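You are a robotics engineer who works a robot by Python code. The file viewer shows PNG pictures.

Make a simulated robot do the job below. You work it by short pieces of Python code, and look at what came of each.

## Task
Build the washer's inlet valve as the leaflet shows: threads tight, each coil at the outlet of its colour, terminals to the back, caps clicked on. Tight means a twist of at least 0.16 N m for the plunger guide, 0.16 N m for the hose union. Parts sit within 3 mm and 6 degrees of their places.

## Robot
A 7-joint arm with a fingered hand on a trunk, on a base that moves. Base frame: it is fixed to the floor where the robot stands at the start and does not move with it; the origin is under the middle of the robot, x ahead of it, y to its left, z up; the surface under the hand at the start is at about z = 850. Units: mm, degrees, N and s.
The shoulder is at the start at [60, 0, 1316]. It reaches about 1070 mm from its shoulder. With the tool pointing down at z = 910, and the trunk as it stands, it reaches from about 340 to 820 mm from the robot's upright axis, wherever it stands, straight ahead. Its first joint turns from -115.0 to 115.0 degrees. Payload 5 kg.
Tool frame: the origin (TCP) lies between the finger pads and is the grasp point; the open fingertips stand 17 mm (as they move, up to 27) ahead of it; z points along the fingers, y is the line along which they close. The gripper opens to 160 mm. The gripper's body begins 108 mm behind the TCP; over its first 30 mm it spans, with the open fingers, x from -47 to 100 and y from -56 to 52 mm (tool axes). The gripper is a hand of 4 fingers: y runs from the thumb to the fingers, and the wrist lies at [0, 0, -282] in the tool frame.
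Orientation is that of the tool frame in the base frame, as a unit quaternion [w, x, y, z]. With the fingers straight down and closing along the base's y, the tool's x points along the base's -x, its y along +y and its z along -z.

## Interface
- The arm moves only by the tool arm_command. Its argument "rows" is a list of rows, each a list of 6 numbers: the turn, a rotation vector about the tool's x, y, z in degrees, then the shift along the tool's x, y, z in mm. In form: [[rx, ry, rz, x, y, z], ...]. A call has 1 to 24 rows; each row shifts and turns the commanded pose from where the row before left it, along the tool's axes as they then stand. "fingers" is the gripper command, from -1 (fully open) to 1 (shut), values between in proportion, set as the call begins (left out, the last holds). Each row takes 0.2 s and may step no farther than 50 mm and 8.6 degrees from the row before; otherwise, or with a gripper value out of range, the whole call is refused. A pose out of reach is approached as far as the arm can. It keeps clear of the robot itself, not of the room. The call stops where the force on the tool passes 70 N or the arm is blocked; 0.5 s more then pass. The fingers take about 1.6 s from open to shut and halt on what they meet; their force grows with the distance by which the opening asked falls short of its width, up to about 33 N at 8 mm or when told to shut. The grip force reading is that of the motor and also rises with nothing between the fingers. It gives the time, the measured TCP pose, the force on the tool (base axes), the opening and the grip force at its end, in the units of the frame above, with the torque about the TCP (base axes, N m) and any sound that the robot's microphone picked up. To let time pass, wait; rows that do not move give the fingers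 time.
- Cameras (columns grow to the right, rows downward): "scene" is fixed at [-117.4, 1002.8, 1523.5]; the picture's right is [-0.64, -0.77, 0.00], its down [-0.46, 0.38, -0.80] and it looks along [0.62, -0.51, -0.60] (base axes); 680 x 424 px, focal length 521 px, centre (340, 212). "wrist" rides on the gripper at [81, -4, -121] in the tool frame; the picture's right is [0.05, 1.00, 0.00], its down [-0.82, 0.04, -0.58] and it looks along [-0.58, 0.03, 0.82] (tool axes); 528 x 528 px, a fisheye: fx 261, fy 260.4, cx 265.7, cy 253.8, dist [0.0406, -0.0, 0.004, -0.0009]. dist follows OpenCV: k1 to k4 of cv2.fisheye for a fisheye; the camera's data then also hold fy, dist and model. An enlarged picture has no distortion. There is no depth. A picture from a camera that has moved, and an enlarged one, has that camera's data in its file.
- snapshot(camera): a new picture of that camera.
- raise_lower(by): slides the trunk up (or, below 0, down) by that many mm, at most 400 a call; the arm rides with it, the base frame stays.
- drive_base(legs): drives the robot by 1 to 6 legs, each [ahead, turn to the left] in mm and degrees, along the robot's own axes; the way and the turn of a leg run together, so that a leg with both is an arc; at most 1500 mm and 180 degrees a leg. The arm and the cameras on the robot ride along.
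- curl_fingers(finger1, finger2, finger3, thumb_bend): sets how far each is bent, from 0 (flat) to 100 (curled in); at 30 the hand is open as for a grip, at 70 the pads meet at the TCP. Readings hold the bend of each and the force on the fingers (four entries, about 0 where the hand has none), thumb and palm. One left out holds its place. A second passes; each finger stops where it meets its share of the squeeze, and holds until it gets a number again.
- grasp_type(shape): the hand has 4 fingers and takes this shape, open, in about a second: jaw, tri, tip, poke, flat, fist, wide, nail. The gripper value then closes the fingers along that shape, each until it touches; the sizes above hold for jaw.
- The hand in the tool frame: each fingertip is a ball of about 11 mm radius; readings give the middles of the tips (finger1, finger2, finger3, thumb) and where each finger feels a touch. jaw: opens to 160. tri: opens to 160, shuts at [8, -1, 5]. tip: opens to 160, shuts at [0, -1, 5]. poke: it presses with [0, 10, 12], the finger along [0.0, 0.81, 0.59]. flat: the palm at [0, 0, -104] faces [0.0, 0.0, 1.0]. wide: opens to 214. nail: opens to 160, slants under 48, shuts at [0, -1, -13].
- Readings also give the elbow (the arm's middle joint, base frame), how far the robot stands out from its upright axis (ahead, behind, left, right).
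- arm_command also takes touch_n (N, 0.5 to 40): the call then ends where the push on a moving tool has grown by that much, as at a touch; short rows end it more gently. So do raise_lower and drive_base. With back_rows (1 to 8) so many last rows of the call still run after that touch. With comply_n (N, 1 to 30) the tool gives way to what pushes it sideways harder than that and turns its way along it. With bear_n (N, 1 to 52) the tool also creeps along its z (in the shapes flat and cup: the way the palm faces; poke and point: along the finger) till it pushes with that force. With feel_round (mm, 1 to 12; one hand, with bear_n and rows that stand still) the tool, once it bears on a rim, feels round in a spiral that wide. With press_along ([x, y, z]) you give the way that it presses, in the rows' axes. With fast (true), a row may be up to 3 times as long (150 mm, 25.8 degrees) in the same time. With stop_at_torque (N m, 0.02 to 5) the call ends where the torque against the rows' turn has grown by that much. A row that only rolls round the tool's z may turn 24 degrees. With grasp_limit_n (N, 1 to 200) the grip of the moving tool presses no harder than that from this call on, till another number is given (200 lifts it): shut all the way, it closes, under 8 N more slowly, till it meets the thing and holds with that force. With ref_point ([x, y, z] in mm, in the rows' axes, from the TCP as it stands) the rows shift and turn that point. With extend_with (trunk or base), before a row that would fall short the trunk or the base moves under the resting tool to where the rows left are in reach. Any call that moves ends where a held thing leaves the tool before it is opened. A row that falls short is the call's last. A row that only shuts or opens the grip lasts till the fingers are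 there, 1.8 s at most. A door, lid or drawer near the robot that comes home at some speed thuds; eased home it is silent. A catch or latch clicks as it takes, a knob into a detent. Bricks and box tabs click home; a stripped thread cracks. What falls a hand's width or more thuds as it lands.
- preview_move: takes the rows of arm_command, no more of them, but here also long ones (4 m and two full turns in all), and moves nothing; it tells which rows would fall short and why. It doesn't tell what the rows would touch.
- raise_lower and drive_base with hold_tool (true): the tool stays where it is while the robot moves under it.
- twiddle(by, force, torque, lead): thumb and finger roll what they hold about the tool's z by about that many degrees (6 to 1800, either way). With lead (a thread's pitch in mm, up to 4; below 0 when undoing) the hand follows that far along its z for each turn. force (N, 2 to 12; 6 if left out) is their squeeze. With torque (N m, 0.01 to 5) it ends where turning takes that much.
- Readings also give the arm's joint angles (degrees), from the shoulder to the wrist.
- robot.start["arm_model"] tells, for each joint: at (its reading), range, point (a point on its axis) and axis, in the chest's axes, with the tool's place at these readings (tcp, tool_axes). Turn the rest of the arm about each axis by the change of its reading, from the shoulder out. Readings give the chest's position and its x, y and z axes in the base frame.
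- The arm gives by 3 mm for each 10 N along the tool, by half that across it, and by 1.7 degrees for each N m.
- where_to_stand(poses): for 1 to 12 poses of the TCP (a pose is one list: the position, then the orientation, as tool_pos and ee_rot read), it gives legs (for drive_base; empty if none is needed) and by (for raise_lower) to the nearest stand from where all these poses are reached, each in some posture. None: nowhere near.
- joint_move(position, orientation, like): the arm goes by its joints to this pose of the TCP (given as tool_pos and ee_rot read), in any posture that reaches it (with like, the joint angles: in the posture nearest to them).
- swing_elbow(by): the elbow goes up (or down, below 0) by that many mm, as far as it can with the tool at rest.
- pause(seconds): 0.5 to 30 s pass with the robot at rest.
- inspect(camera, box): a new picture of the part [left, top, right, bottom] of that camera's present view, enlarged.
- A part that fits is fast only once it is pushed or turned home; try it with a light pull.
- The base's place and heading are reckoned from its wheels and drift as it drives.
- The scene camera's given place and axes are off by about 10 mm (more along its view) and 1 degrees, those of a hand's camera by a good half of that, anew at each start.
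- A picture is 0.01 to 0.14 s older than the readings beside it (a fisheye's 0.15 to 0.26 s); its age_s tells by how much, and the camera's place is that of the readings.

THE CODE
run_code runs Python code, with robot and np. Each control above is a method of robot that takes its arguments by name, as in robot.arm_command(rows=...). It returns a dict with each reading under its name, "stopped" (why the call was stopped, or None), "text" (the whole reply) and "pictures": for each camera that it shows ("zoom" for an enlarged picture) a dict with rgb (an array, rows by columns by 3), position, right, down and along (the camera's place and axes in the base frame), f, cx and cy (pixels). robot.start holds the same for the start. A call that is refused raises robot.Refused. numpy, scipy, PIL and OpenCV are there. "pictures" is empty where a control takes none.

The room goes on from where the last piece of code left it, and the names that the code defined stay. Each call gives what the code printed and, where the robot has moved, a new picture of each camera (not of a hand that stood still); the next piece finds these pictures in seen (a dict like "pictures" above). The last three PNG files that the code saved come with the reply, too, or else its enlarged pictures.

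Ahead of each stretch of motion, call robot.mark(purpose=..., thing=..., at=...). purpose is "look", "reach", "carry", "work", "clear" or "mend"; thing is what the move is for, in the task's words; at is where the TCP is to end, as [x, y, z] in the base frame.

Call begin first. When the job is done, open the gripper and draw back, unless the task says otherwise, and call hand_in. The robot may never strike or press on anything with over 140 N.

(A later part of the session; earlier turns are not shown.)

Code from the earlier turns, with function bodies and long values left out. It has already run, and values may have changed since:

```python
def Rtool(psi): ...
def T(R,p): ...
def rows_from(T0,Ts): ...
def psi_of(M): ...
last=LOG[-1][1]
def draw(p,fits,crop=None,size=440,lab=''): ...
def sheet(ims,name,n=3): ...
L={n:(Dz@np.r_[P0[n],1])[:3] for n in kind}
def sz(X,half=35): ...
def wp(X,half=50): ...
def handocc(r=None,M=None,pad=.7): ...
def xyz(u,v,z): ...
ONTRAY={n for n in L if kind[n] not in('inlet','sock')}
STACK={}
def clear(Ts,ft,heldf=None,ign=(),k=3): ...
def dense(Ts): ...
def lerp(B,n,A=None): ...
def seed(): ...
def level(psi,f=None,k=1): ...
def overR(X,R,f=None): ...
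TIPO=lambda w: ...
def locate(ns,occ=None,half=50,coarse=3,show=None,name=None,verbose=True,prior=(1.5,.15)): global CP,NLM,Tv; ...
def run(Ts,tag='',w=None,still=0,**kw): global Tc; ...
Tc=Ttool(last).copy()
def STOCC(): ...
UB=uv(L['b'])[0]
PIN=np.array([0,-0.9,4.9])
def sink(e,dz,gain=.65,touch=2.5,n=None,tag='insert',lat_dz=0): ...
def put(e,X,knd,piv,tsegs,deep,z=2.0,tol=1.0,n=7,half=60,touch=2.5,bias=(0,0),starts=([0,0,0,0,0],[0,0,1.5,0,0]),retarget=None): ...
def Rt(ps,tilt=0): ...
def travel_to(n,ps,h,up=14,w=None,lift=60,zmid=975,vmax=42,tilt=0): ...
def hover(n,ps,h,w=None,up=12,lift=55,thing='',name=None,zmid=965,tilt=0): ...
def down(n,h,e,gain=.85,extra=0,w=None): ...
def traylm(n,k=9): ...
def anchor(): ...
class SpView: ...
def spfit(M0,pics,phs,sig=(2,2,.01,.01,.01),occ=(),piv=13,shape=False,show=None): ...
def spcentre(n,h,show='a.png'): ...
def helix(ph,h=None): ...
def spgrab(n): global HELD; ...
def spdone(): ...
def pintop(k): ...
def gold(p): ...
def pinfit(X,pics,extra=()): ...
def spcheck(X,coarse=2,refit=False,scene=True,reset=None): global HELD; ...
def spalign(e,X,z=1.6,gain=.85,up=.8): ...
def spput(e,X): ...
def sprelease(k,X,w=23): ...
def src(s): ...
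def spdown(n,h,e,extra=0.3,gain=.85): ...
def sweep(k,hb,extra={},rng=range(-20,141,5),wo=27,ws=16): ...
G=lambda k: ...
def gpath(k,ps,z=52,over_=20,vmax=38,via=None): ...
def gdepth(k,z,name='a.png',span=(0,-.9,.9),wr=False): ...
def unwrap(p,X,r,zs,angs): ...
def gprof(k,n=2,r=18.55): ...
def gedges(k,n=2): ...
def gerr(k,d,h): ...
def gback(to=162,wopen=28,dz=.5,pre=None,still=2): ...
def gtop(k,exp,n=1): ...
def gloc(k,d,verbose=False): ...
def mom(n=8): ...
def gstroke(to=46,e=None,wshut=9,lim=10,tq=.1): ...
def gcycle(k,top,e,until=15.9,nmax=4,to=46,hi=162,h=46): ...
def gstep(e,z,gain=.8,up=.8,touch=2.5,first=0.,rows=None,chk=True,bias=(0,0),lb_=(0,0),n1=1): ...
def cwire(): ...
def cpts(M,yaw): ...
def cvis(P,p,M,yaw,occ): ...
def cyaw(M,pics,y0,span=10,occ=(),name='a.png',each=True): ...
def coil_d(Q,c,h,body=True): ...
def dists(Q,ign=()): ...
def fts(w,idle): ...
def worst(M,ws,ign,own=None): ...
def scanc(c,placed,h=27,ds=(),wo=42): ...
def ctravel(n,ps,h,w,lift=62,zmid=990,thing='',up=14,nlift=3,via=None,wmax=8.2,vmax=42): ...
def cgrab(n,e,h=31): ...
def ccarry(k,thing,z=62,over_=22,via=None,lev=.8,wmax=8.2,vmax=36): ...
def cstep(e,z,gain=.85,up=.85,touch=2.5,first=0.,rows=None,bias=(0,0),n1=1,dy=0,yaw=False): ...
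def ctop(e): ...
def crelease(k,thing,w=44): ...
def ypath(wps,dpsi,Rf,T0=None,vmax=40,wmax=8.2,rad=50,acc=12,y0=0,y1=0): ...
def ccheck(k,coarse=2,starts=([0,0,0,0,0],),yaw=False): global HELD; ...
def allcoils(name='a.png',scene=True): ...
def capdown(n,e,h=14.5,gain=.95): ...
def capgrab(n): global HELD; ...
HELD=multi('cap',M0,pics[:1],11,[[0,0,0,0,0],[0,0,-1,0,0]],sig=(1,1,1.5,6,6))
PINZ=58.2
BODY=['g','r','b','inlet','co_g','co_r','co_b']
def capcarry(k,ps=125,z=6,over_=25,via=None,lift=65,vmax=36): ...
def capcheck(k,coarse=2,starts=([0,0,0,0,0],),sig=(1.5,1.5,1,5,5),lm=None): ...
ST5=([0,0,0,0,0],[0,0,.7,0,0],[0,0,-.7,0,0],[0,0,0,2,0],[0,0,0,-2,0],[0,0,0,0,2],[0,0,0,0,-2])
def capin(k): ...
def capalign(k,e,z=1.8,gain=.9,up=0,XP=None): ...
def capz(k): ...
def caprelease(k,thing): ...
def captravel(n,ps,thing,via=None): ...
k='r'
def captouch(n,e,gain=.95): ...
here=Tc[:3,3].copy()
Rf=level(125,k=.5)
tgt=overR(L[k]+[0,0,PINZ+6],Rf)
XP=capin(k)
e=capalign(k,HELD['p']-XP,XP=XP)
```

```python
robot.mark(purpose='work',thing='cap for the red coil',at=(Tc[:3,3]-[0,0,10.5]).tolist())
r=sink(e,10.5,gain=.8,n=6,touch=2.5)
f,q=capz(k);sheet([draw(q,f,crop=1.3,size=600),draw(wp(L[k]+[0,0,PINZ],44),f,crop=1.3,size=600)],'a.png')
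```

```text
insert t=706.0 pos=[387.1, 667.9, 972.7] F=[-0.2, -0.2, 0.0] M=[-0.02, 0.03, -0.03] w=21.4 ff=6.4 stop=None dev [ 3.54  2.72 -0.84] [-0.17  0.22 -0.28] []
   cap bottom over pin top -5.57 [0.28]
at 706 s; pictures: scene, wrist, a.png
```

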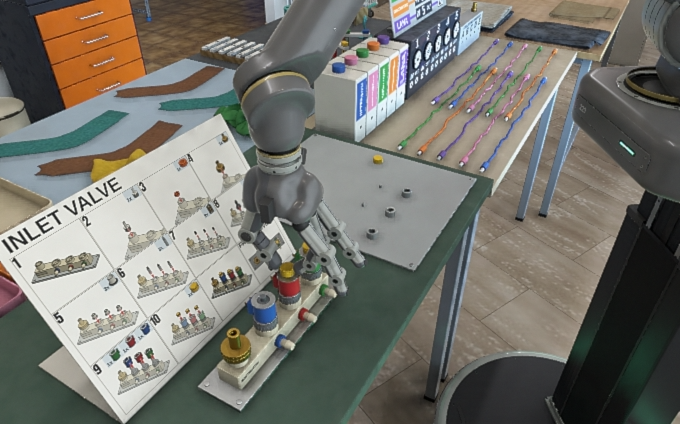

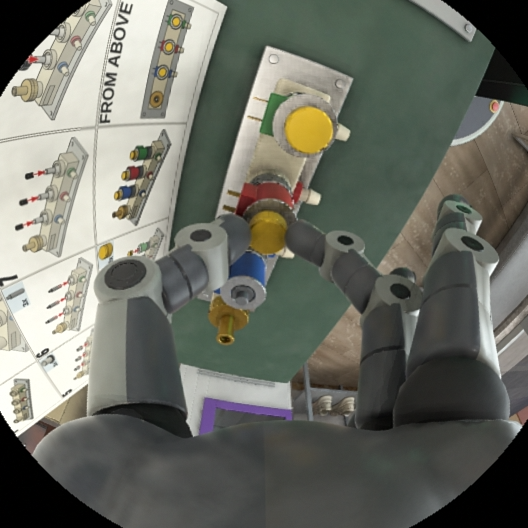

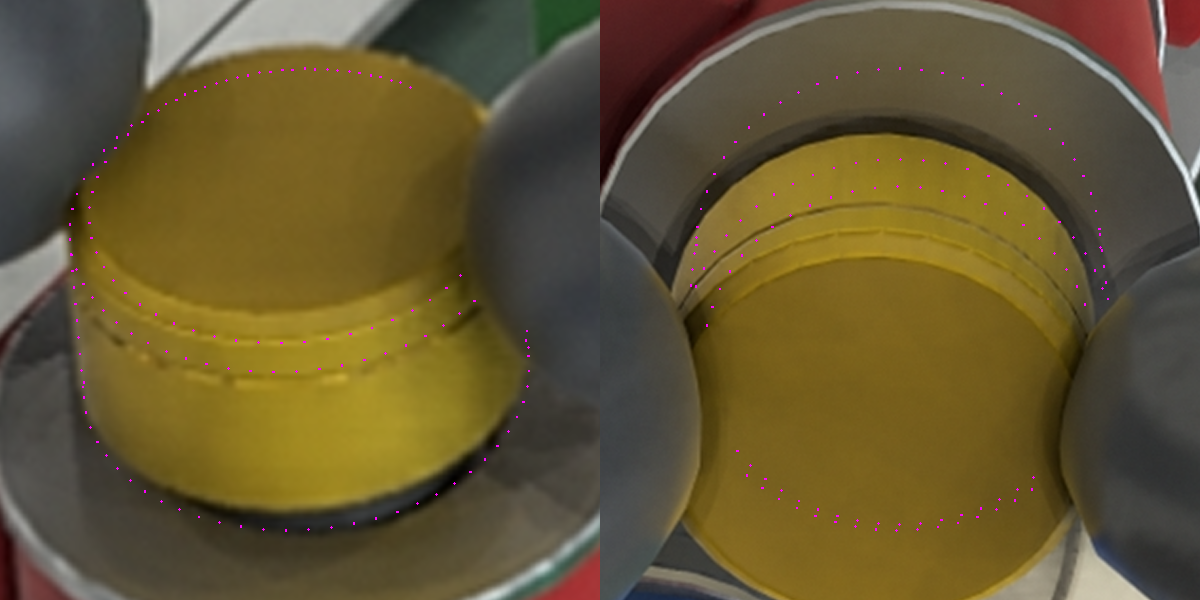

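```python
r=run(lerp(T(Tc[:3,:3],Tc[:3,3]-[0,0,7]),7),'press',touch_n=5.5)
print(r['text'][-300:])
locate(BODY,occ=handocc()+STOCC(),coarse=2,half=55,verbose=False)
f,q=capz(k);sheet([draw(q,f,crop=1.3,size=600),draw(wp(L[k]+[0,0,PINZ],44),f,crop=1.3,size=600)],'a.png')
```

```text
press t=707.9 pos=[387.2, 668.1, 969.9] F=[-0.7, 1.3, 2.1] M=[0.0, -0.01, 0.0] w=21.8 ff=5.8 stop=stopped in row 7: the force on the tool changed by as much as was asked; the commanded pose now lies on the row's line, as far along as the tool got dev [ 3.64  2.92 -0.84] [-0.12  0.32 -0.18] ['heard: snap']
0, 345.0]
chest position: [74.6, 110.7, 1317.7]
chest axes: [[0.5602, 0.8284, 0.0001], [-0.8284, 0.5602, -0.0001], [-0.0001, -0.0001, 1.0]]
heard: snap
stopped in row 7: the force on the tool changed by as much as was asked; the commanded pose now lies on the row's line, as far along as the tool got
   cap bottom over pin top -6.67 [0.51]
at 708 s; pictures: scene, wrist, a.png
```

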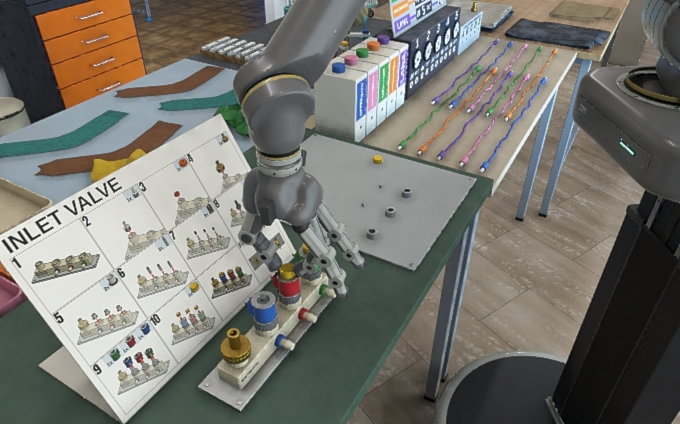

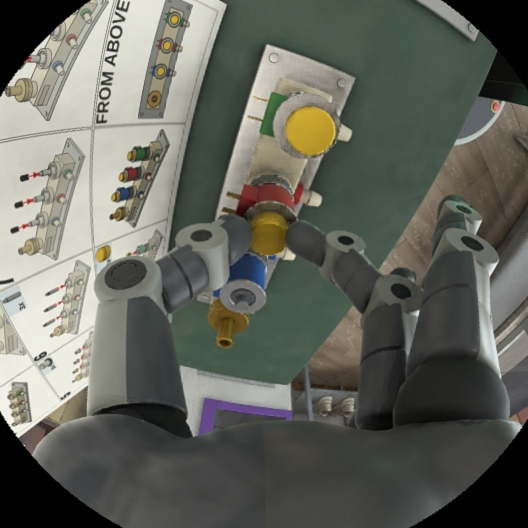

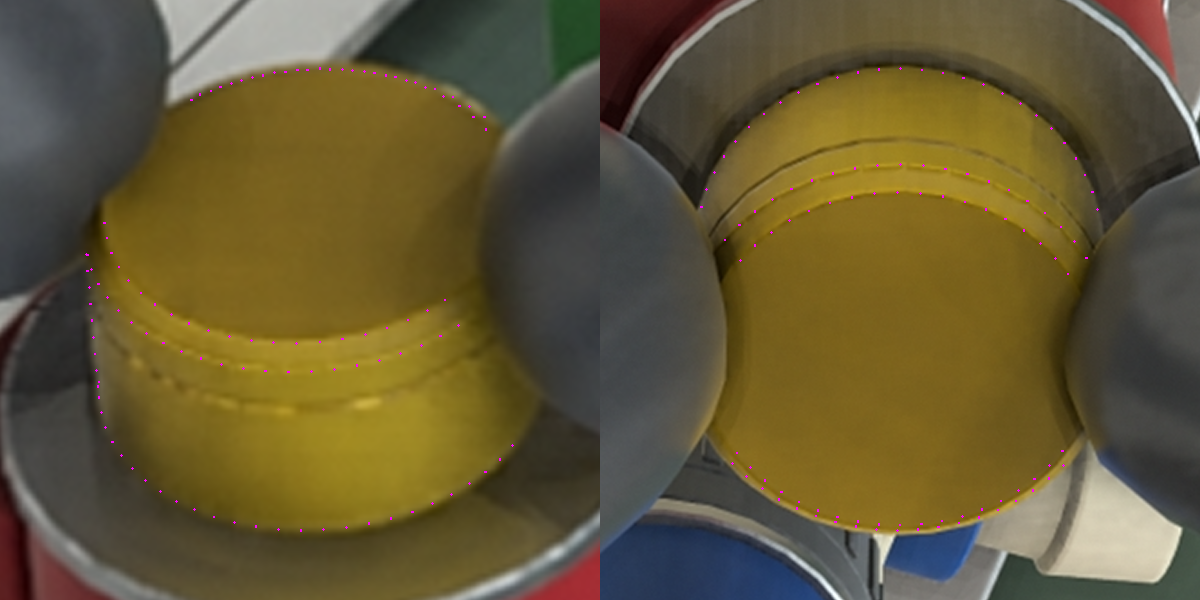

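```python
r=run(lerp(T(Tc[:3,:3],Tc[:3,3]+[0,0,2.6]),3),'pull',still=3)
locate(BODY,occ=handocc()+STOCC(),coarse=2,half=55,verbose=False)
f,q=capz(k);sheet([draw(q,f,crop=1.3,size=500),draw(wp(L[k]+[0,0,PINZ],44),f,crop=1.3,size=500)],'a.png')
```

```text
pull t=709.1 pos=[385.2, 667.3, 971.1] F=[-0.8, 0.4, -0.7] M=[-0.04, 0.03, -0.02] w=21.7 ff=6.5 stop=None dev [ 1.64  2.12 -2.24] [-0.22  0.37 -0.18] ['mean force: [0.36, -0.36, -0.3]']
   cap bottom over pin top -6.76 [0.51]
at 709 s; pictures: scene, wrist, a.png
```

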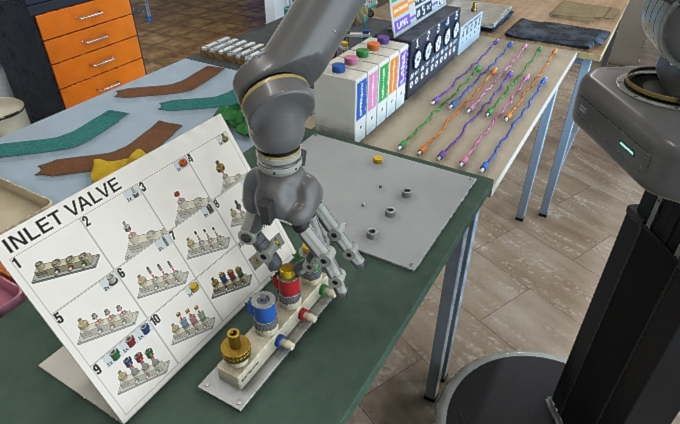

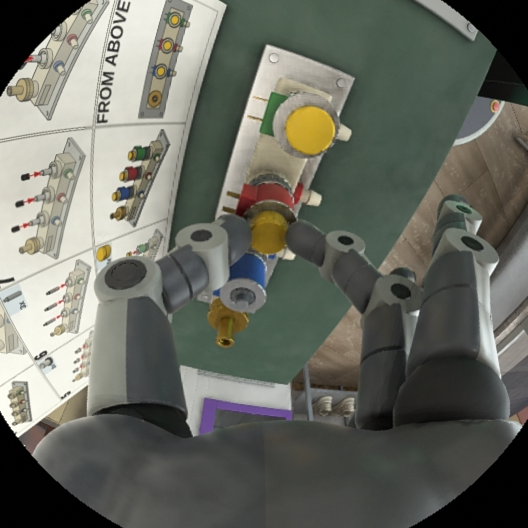

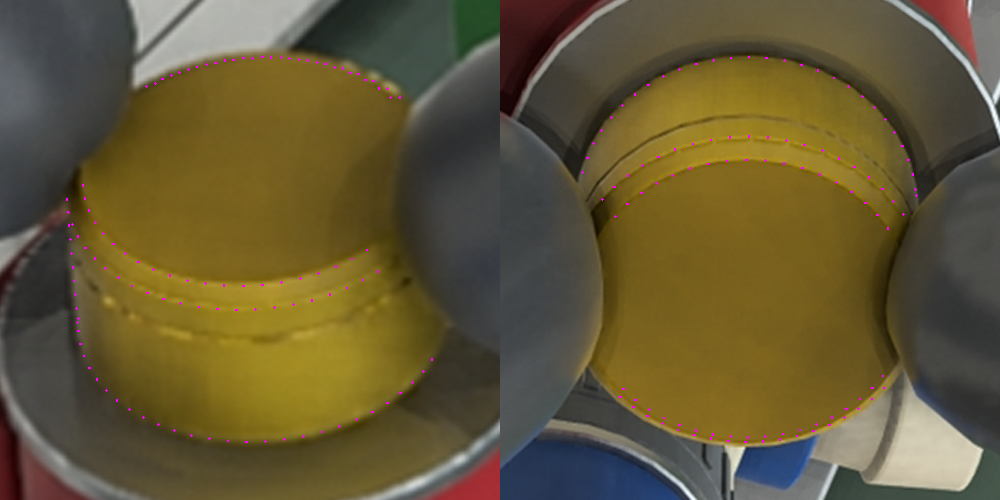

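```python
r=run(lerp(T(Tc[:3,:3],Tc[:3,3]+[0,0,1.3]),2),'pull',still=3)
locate(BODY,occ=handocc()+STOCC(),coarse=2,half=55,verbose=False)
f,q=capz(k);sheet([draw(q,f,crop=1.3,size=500),draw(wp(L[k]+[0,0,PINZ],44),f,crop=1.3,size=500)],'a.png');print(r['finger forces'])
```

```text
pull t=710.2 pos=[385.8, 667.0, 973.2] F=[-0.1, -0.2, -0.5] M=[0.03, 0.06, 0.0] w=21.0 ff=5.7 stop=None dev [ 2.24  1.82 -1.44] [-0.22  0.37 -0.18] ['mean force: [-0.77, -0.24, -0.76]']
   cap bottom over pin top -6.69 [0.57]
[0.0, 3.5, 0.1, 0.0, 3.0, 0.0]
at 710 s; pictures: scene, wrist, a.png
```

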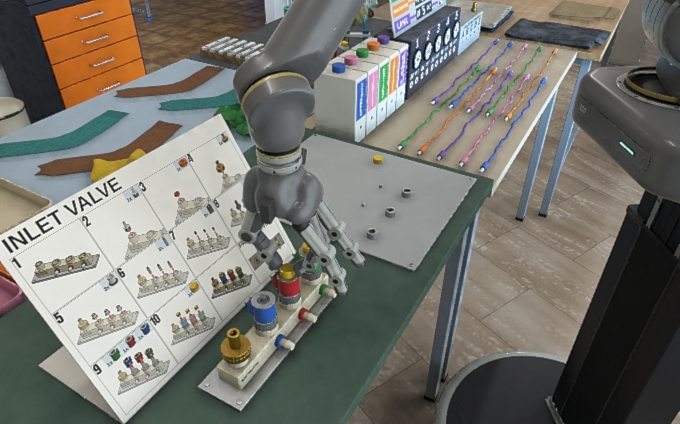

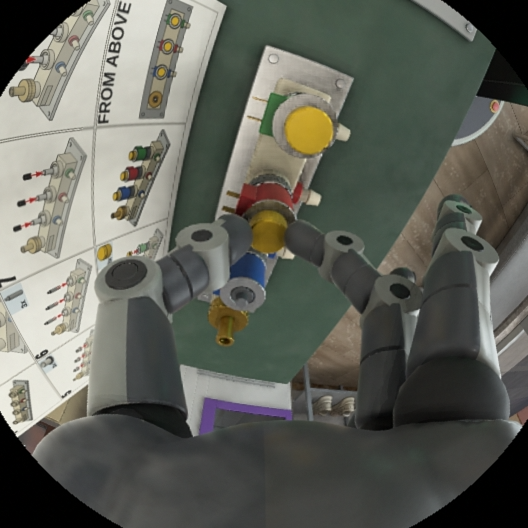

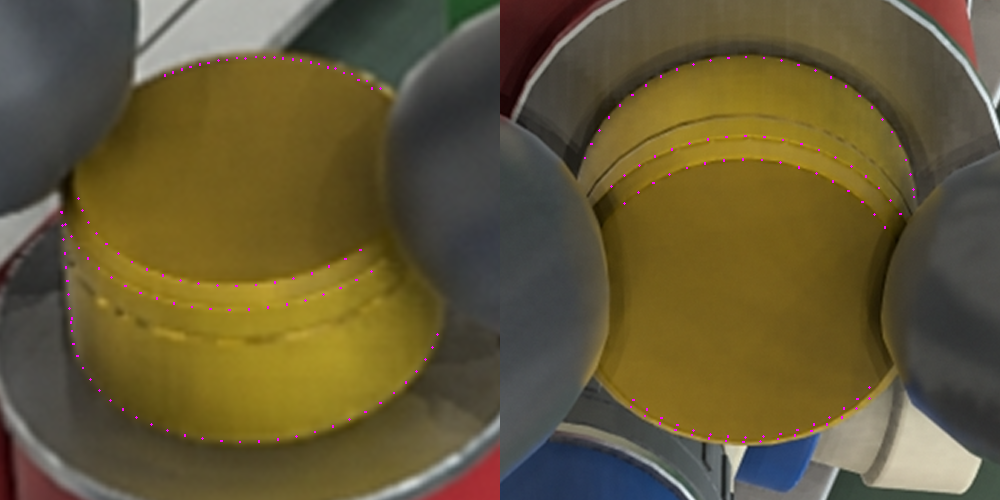

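```python
caprelease(k,'cap for the red coil')
print(last['joint angles'] if 'joint angles' in last else [x for x in last if 'joint' in x])
n='cap3';k='b'
print(L[n],traylm(n),ONTRAY)
for ps in(95,110,125):
    R_=Rt(ps);here=Tc[:3,3].copy();tgt=L[n]+[0,0,14.5+14]-R_@PIN
    Ts=ypath([here+[0,0,50],tgt+[0,0,75],tgt],ps-psi_of(Tc),R_,y0=2,y1=2,acc=12,vmax=42)
    c=clear(dense(Ts)[3:],TIPO(38),None,('table',),5);pv=robot.preview_move(rows=rows_from(Tc,Ts[1::2]+[Ts[-1]]))['text'];print(ps,len(Ts),c,pv[:600])
```

```text
open t=711.7 pos=[385.8, 667.0, 973.3] F=[0.0, -0.2, 0.5] M=[-0.01, -0.02, 0.02] w=37.0 ff=0.0 stop=None dev [ 2.24  1.82 -1.34] [-0.22  0.37 -0.18] ['mean force: [-0.23, -0.17, -0.25]']
   cap bottom over pin top -6.74 [0.49]
[18.8, 53.6, 33.3, 95.6, -53.6, 50.9, -138.2]
[664.03 204.74 855.91] ['cap3', 'p2', 'h3', 'p1', 'h2', 'p0', 'h1'] {'cap3'}
95 19 [(13.2, 'cap3'), (20.5, 'cap_r'), (28.4, 'gd_r'), (29.9, 'c_r'), (29.9, 'co_r')] every row is in reach
fingertips at the last pose, as now bent (base frame): [[539.0, 164.0, 904.0], [632.0, 202.0, 883.0], [535.0, 224.0, 904.0], [690.0, 206.0, 885.0]]
110 19 [(13.2, 'cap3'), (20.5, 'cap_r'), (28.4, 'gd_r'), (29.9, 'c_r'), (29.9, 'co_r')] every row is in reach
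fingertips at the last pose, as now bent (base frame): [[554.0, 134.0, 904.0], [634.0, 195.0, 883.0], [534.0, 191.0, 903.0], [689.0, 214.0, 884.0]]
125 19 [(13.2, 'cap3'), (20.5, 'cap_r'), (28.4, 'gd_r'), (29.9, 'c_r'), (29.9, 'co_r')] would fall short: row 7, 8, 9, 10 (row 7: joint 7 at its end (1 is at the shoulder); short by 7.0 mm and 0.0 degrees; another posture of the arm reaches the last pose; with extend_with the robot looks for a place from which the rows are in reach)
fingertips at the last pose, as now bent (base frame): [[576.0, 109.0, 903.0], [637.0, 188.0, 883.0], [542.0, 159.0, 903.0], [685.0, 221.0, 884.0]]
at 712 s; pictures: scene, wrist, 2397_zoom.png, 2398_zoom.png, 2399_zoom.png
```

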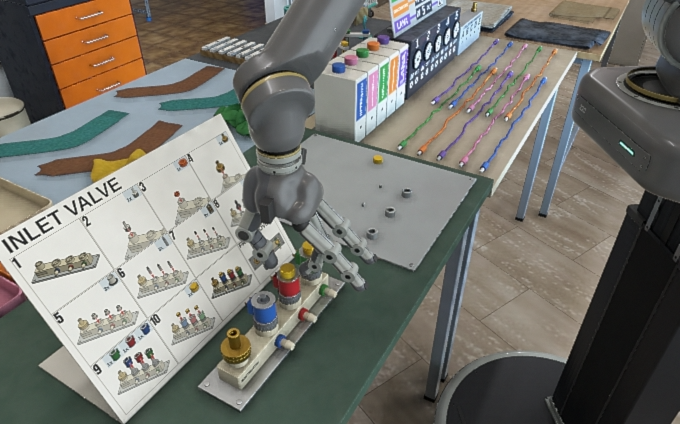

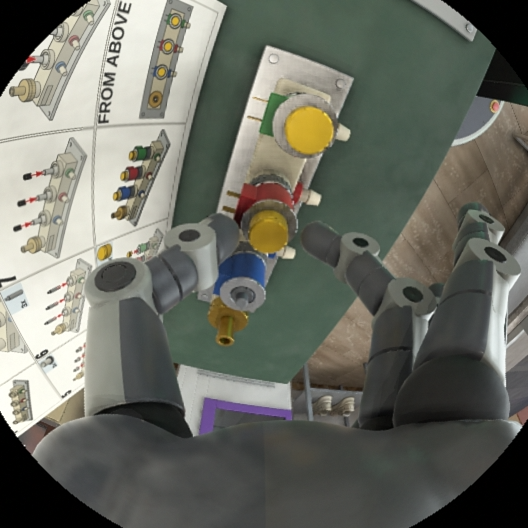

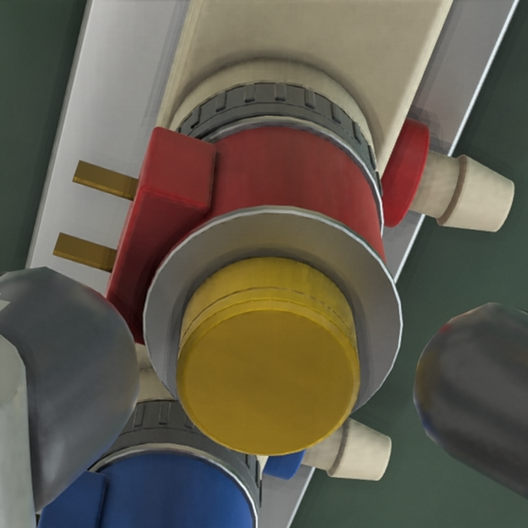

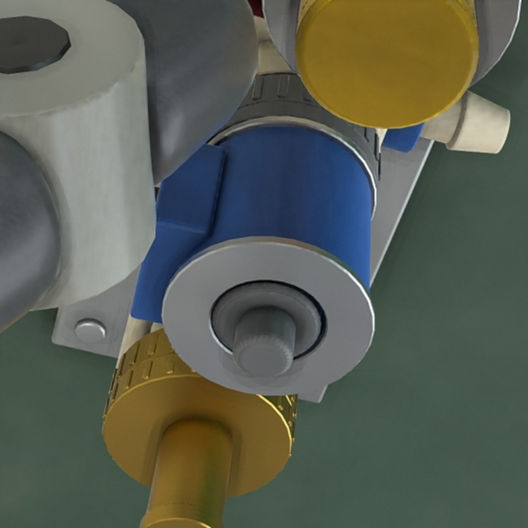

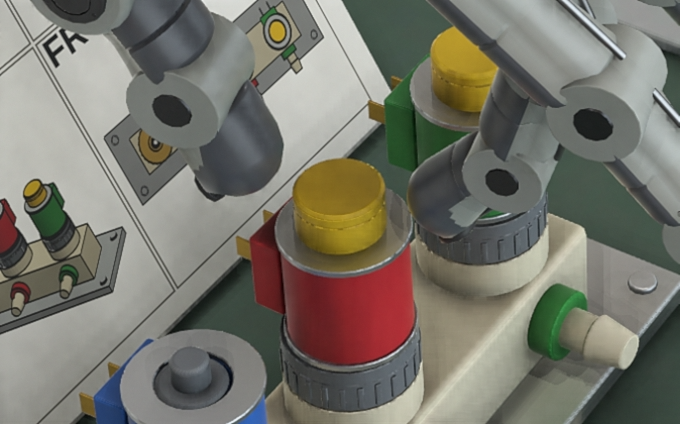

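```python
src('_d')
q=sz(L['cap3']+[0,0,30],70)
sheet([q['rgb']],'a.png') if False else None
ps=100
R_=Rt(ps);here=Tc[:3,3].copy();tgt=L[n]+[0,0,14.5+14]-R_@PIN
Ts=ypath([here+[0,0,50],tgt+[0,0,75],tgt],ps-psi_of(Tc),R_,y0=2,y1=2,acc=12,vmax=42)
print(clear(dense(Ts)[3:],TIPO(38),None,('table',),30))
```

```text
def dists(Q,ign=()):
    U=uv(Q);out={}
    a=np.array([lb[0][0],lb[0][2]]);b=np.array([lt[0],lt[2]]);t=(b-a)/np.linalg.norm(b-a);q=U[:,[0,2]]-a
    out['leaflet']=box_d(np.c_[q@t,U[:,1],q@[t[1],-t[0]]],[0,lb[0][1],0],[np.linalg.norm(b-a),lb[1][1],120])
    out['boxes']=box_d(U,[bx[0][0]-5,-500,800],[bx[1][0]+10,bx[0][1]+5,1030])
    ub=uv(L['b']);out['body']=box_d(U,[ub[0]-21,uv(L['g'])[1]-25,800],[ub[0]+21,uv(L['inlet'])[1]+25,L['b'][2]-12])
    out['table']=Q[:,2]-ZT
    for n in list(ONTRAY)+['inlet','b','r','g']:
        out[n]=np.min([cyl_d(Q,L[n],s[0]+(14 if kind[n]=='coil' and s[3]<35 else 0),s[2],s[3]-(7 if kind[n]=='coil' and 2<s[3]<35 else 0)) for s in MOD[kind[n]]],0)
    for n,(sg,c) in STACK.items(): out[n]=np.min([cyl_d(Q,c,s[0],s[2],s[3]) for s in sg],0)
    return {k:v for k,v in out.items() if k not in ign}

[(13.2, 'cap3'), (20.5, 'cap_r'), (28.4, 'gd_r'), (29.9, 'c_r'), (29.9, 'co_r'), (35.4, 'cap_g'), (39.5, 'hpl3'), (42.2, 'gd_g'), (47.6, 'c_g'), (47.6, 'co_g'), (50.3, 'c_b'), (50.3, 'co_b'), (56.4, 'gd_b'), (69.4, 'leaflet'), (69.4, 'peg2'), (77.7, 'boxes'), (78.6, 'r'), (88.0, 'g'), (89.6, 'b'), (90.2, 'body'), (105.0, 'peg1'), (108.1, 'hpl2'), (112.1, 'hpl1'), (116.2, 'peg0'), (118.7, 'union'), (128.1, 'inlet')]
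at 712 s; pictures: 2404_zoom.png
```

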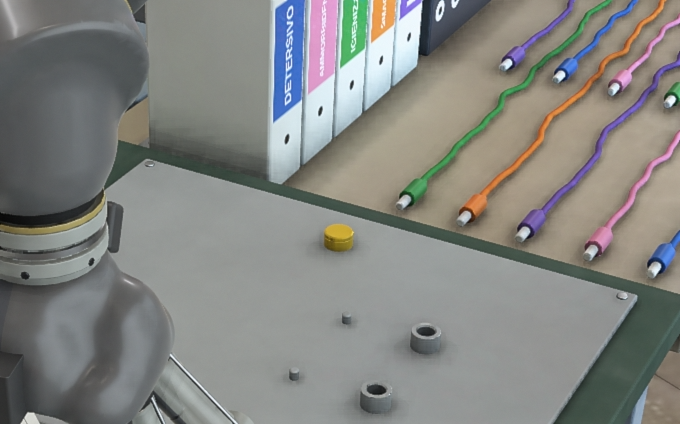

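```python
e=captravel(n,105,'cap for the blue coil')
print(last['joint angles'])
```

```text
19 [(13.2, 'cap3'), (20.5, 'cap_r'), (28.4, 'gd_r'), (29.9, 'c_r'), (29.9, 'co_r')] every row is in reach
fingertips at the last pose, as now be
travel t=716.5 pos=[661.2, 203.7, 891.3] F=[0.1, -0.2, 0.4] M=[-0.02, -0.01, 0.02] w=35.8 ff=0.1 stop=None dev [-1.97 -0.8   1.99] [-0.2   0.3  -0.46] ['mean force: [-0.19, 0.12, 0.0]']
locate [ 0.1   0.13  0.    1.13 -0.84 -1.17] {'cap3': (0.03, 0.68), 'p2': (0.05, 0.48), 'p1': (0.41, 0.36), 'p0': (0.45, 0.45), 'h1': (0.3, 0.21)} 
  true-cmd [-2.33 -1.85  1.02] tilt [ 0.18  0.16 -0.48]
[-1.14 -2.76 15.02]
[73.7, 60.3, 28.8, 97.6, -57.4, 40.9, -166.4]
at 717 s; pictures: scene, wrist, 2412_zoom.png, 2413_zoom.png, 2414_zoom.png
```

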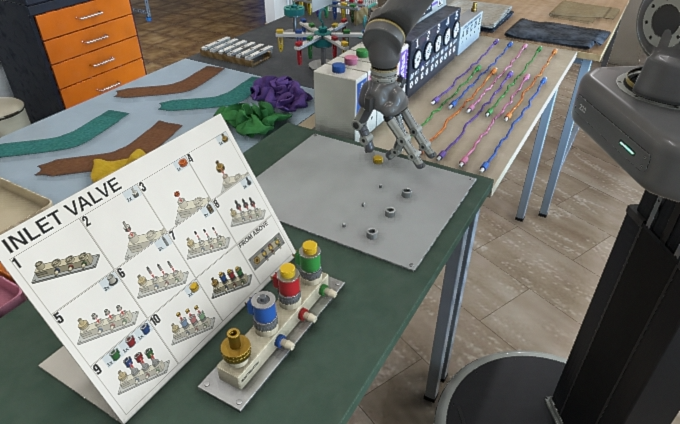

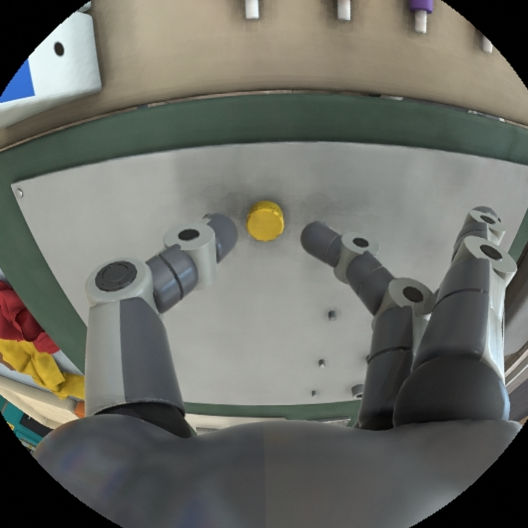

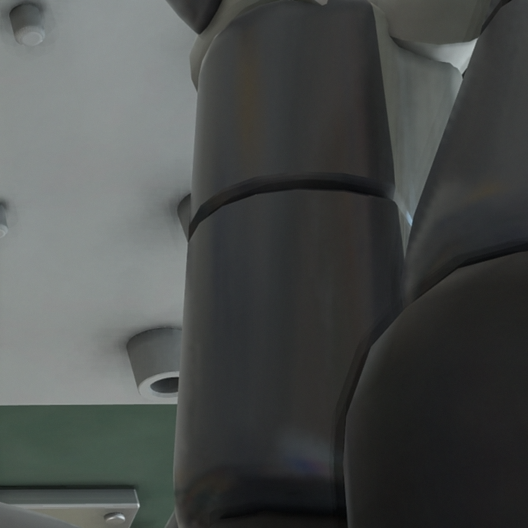

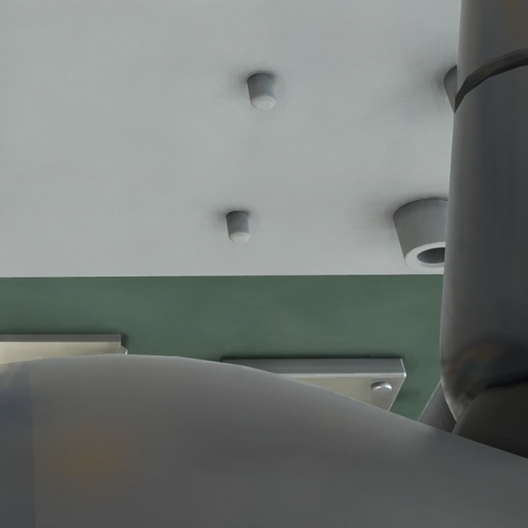

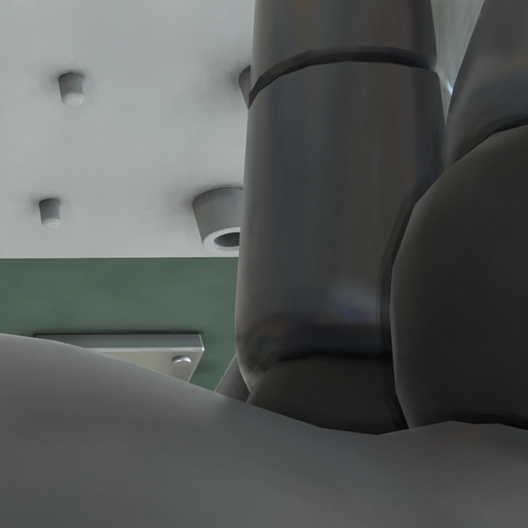

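```python
e=captouch(n,e)
print(e)
```

```text
touch t=718.5 pos=[662.8, 203.7, 875.1] F=[-0.8, -0.2, 0.0] M=[0.0, -0.01, -0.04] w=36.4 ff=0.0 stop=stopped in row 7: the force on the tool changed by as much as was asked; the commanded pose now lies on the row's line, as far along as the tool got dev [-2.59 -2.56  1.99] [-0.2   0.3  -0.46] []
rest t=719.1 pos=[662.9, 203.9, 875.1] F=[-0.1, 0.1, 0.4] M=[0.02, 0.01, 0.0] w=36.3 ff=0.0 stop=None
[-0.29, -0.55, 0.09] None
  landmarks 3 map error [0.02 0.39] [0.69] grasp point minus pinch [-1.    0.05  0.02] pinch [ 0.25 -1.9   4.8 ]
[-1.    0.05  0.02]
at 719 s; pictures: scene, wrist, a.png
```

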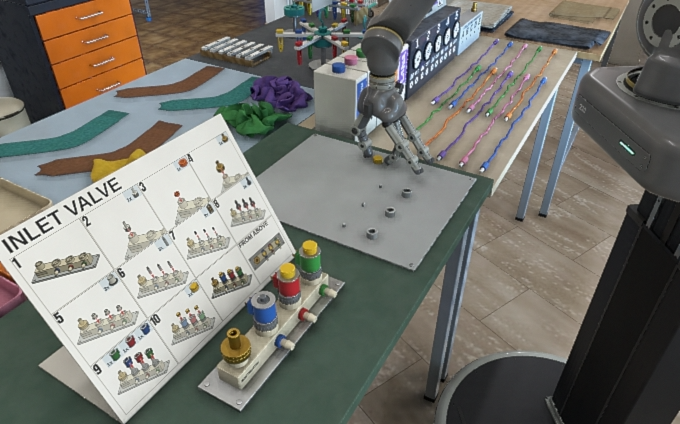

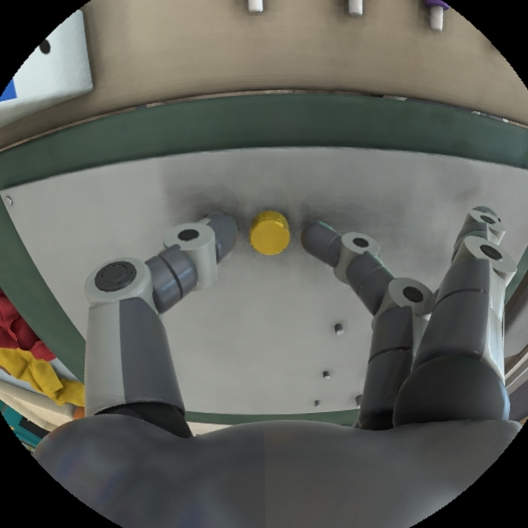

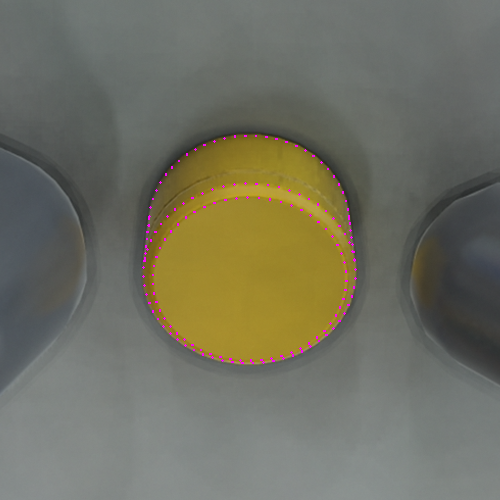

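```python
r=capgrab(n)
print(HELD['p']-L[n])
here=Tc[:3,3].copy();Rf=level(125,k=.5);tgt=overR(L[k]+[0,0,PINZ+6],Rf);print(here,tgt)
for via in ([],[xyz(UB+50,290,1012)]):
    Ts=ypath([here+[0,0,65]]+via+[tgt+[0,0,32],tgt],125-psi_of(Tc),Rf,y0=2,y1=2,acc=11,vmax=36)
    print(via,len(Ts),clear(dense(Ts)[1:],last['fingertips'],HELD,('table',),9),robot.preview_move(rows=rows_from(Tc,Ts[1::2]+[Ts[-1]]))['text'][:200])
```

```text
close t=721.2 pos=[662.8, 205.5, 875.5] F=[0.1, 0.2, 0.9] M=[-0.01, 0.04, 0.0] w=23.7 ff=6.1 stop=None dev [-2.59 -0.76  2.39] [-0.2   0.3  -0.46] ['mean force: [-0.08, 0.02, 0.35]']
   [[30.3, 96.1, 4.0], [-0.6, 19.6, 5.3], [-30.1, 97.9, 1.7], [-0.3, -23.0, 2.8]] [0.0, 3.5, 0.0, 0.1, 3.4, 0.0] [None, [-1.5, 11.1, 8.0], None, [-1.6, -12.5, 6.8]]
cap [0.66] bottom in tool [-0.58 -1.76 19.3 ] axis in tool [-0.34  0.46] lean [-0.47  0.06]
[0.83 0.63 0.3 ]
[665.39 206.26 873.11] [363.18 728.07 984.57]
[] 23 [(9.1, 'gd_b'), (14.1, 'c_b'), (14.1, 'co_b'), (14.6, 'cap_g'), (21.3, 'cap_r'), (21.6, 'gd_g'), (26.5, 'c_g'), (26.5, 'co_g'), (27.8, 'gd_r')] every row is in reach
fingertips at the last pose, as now bent (base frame): [[302.0, 650.0, 983.0], [348.0, 719.0, 981.0], [266.0, 699.0, 984.0], [383.0, 743.0, 983.0]]
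[array([ 502.88,  494.89, 1012.  ])] 23 [(9.1, 'gd_b'), (14.1, 'c_b'), (14.1, 'co_b'), (30.3, 'cap_g'), (31.1, 'cap_r'), (36.7, 'gd_r'), (36.8, 'gd_g'), (38.0, 'c_r'), (38.0, 'co_r')] every row is in reach
fingertips at the last pose, as now bent (base frame): [[302.0, 651.0, 983.0], [348.0, 719.0, 981.0], [266.0, 699.0, 984.0], [383.0, 743.0, 983.0]]
at 721 s; pictures: scene, wrist, b.png
```

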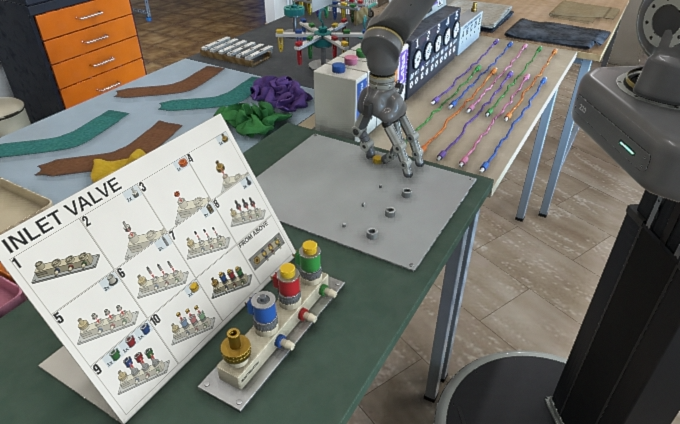

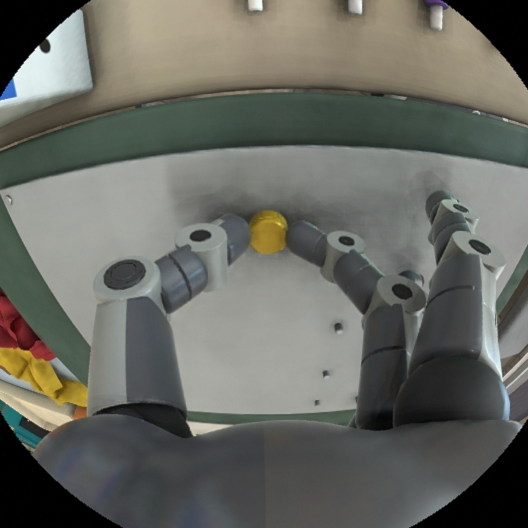

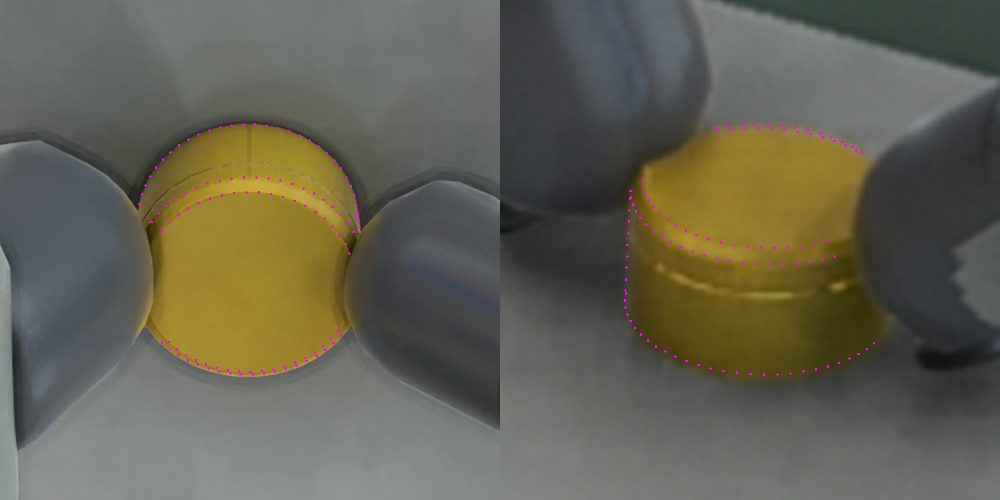

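```python
robot.mark(purpose='carry',thing='cap for the blue coil',at=overR(L[k]+[0,0,50.6],Rtool(125)).tolist())
seed()
r=capcarry(k,ps=125,z=7.5,over_=32,via=[xyz(UB+50,290,1012)],lift=65)
e=capcheck(k,5,starts=ST5);XP=capin(k);print(e)
```

```text
23 [(10.2, 'gd_b'), (15.6, 'c_b'), (15.6, 'co_b'), (31.0, 'cap_g'), (32.1, 'cap_r')] every row is in reach
fingertips at the 
carry t=727.1 pos=[365.1, 733.0, 984.1] F=[-1.2, 0.0, -0.1] M=[-0.01, 0.02, 0.01] w=23.1 ff=6.0 stop=None dev [ 1.92  4.93 -1.97] [-0.1   0.28 -0.54] ['mean force: [0.29, 0.12, -0.15]']
locate [-0.08 -0.09  0.01  0.19  1.53 -0.53] {'g': (0.1, 0.5), 'b': (0.1, 0.62), 'co_g': (0.53, 0.47), 'co_r': (0.4, 0.57), 'co_b': (0.23, 0.48)} 
  true-cmd [ 0.92  2.71 -0.89] tilt [ 0.08  0.26 -0.49]
cap [0.82, 0.49] bottom in tool [-0.59 -1.98 19.62] axis in tool [-0.37  0.42] lean [-0.3  -0.02]
  bottom minus target [1.11 2.86 6.3 ] tips [-0.6, 19.6, 5.3] [-0.3, -23.0, 2.8]
  pin [0.03 0.05 0.02] [0.8, 0.33] cap minus pin [1.08 2.81 6.28]
[1.11 2.86 6.3 ]
at 727 s; pictures: scene, wrist, a.png
```

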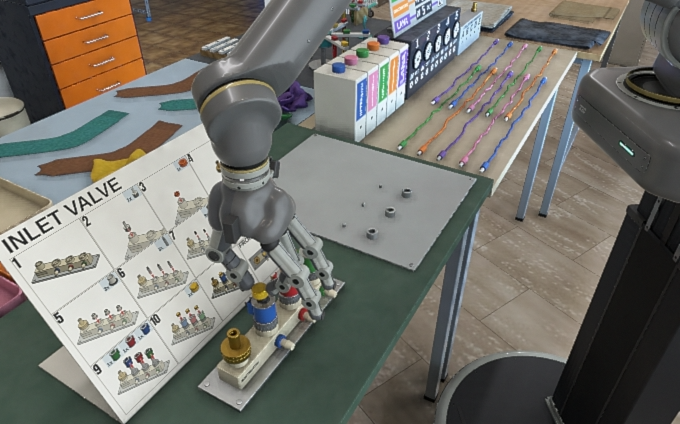

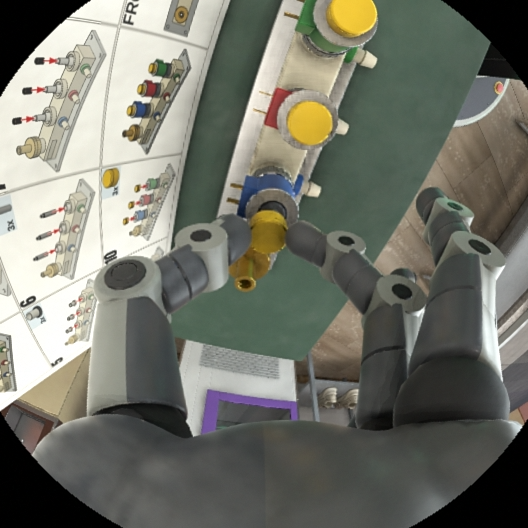

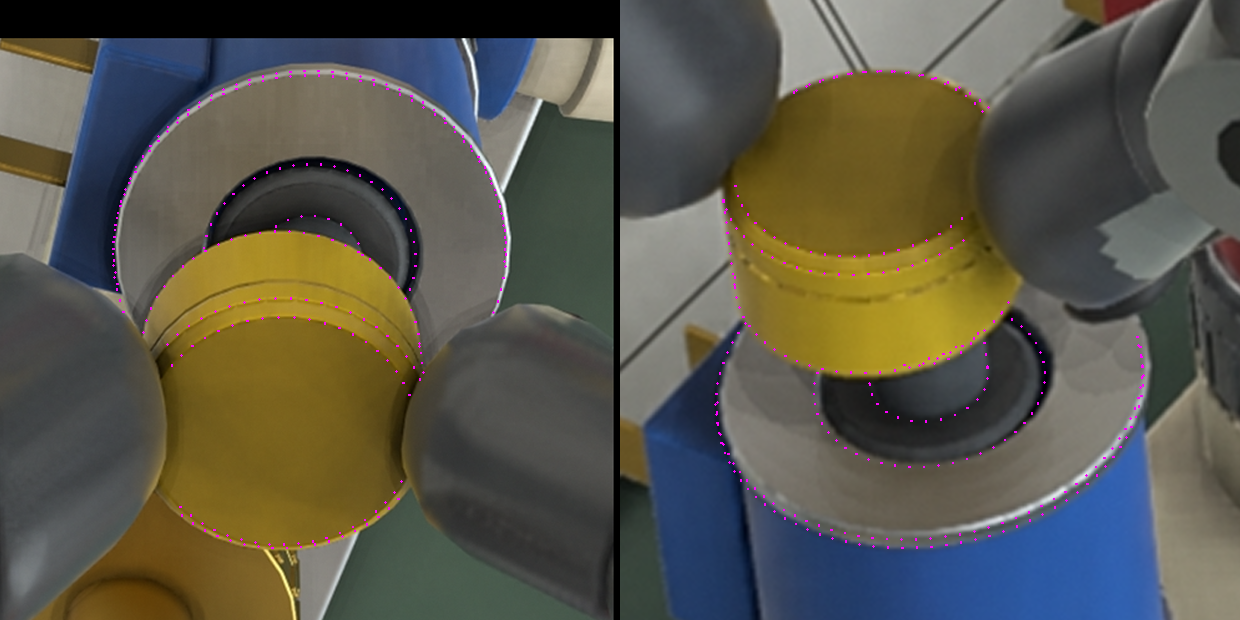

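```python
e=capalign(k,HELD['p']-XP,XP=XP);print(e)
```

```text
align t=728.6 pos=[364.8, 729.4, 979.8] F=[-0.6, -1.1, -0.5] M=[0.01, -0.02, 0.01] w=23.1 ff=6.3 stop=None dev [ 2.57  3.87 -1.79] [-0.1   0.28 -0.54] ['mean force: [-0.15, 0.03, -0.29]']
locate [-0.07 -0.08 -0.05 -0.39  0.75 -1.45] {'g': (0.09, 0.4), 'b': (0.09, 0.76), 'co_g': (0.61, 0.46), 'co_r': (0.32, 0.62), 'co_b': (0.27, 0.53)} 
  true-cmd [ 2.32  2.55 -1.87] tilt [-0.01  0.23 -0.47]
cap [0.82, 0.59] bottom in tool [-0.53 -2.04 19.52] axis in tool [-0.28  0.83] lean [-0.62 -0.23]
  bottom minus target [1.66 0.12 0.94] tips [-0.6, 19.6, 5.3] [-0.3, -23.0, 2.8]
[1.63 0.07 0.92]
at 729 s; pictures: scene, wrist, a.png
```

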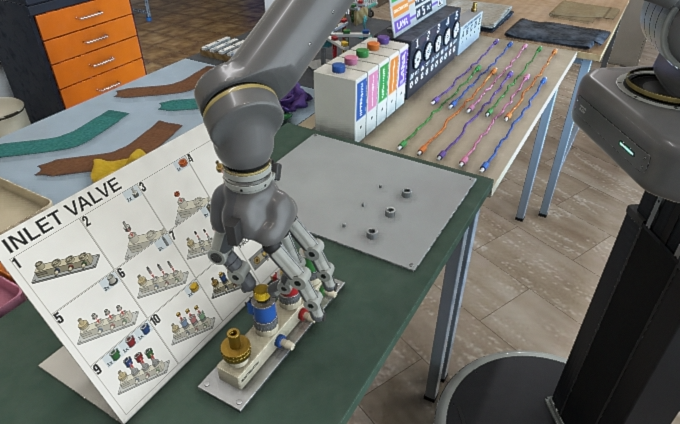

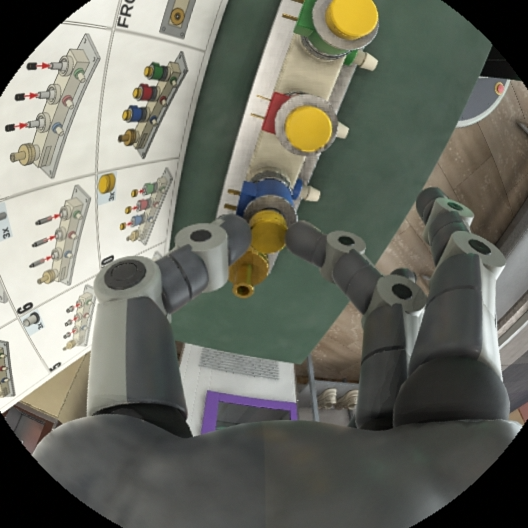

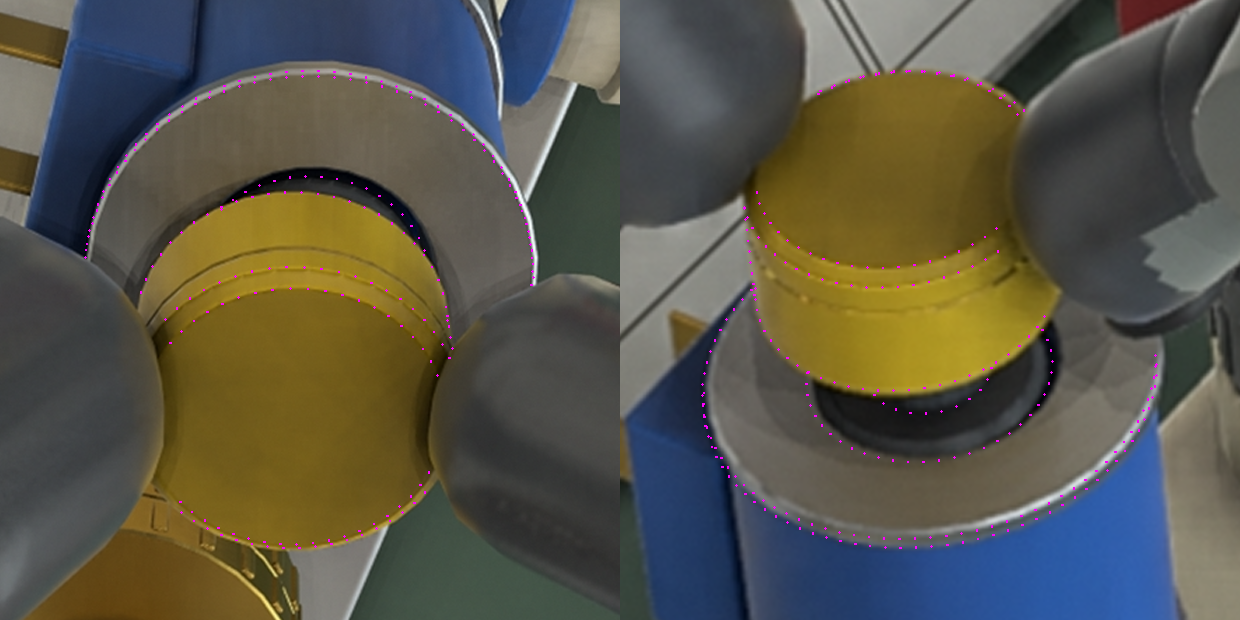

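```python
e=capalign(k,HELD['p']-XP,z=1.2,gain=.95,XP=XP);print(e)
```

```text
align t=729.7 pos=[363.3, 729.1, 979.5] F=[-1.4, -0.5, -0.1] M=[-0.03, 0.03, 0.0] w=22.6 ff=5.7 stop=None dev [ 2.62  3.65 -2.37] [-0.1   0.28 -0.54] ['mean force: [0.02, 0.18, 0.06]']
locate [-0.08 -0.08  0.03 -0.46  1.15 -1.65] {'g': (0.1, 0.69), 'b': (0.1, 0.72), 'co_g': (0.58, 0.5), 'co_r': (0.42, 0.61), 'co_b': (0.27, 0.51)} 
  true-cmd [ 2.35  2.49 -2.33] tilt [ 0.1   0.22 -0.5 ]
cap [0.81, 0.52] bottom in tool [-0.49 -2.33 19.74] axis in tool [-0.56  0.32] lean [-0.36  0.18]
  bottom minus target [0.4  0.14 0.54] tips [-0.1, 18.1, 5.4] [-0.3, -23.0, 2.8]
[0.37 0.09 0.52]
at 730 s; pictures: scene, wrist, a.png
```

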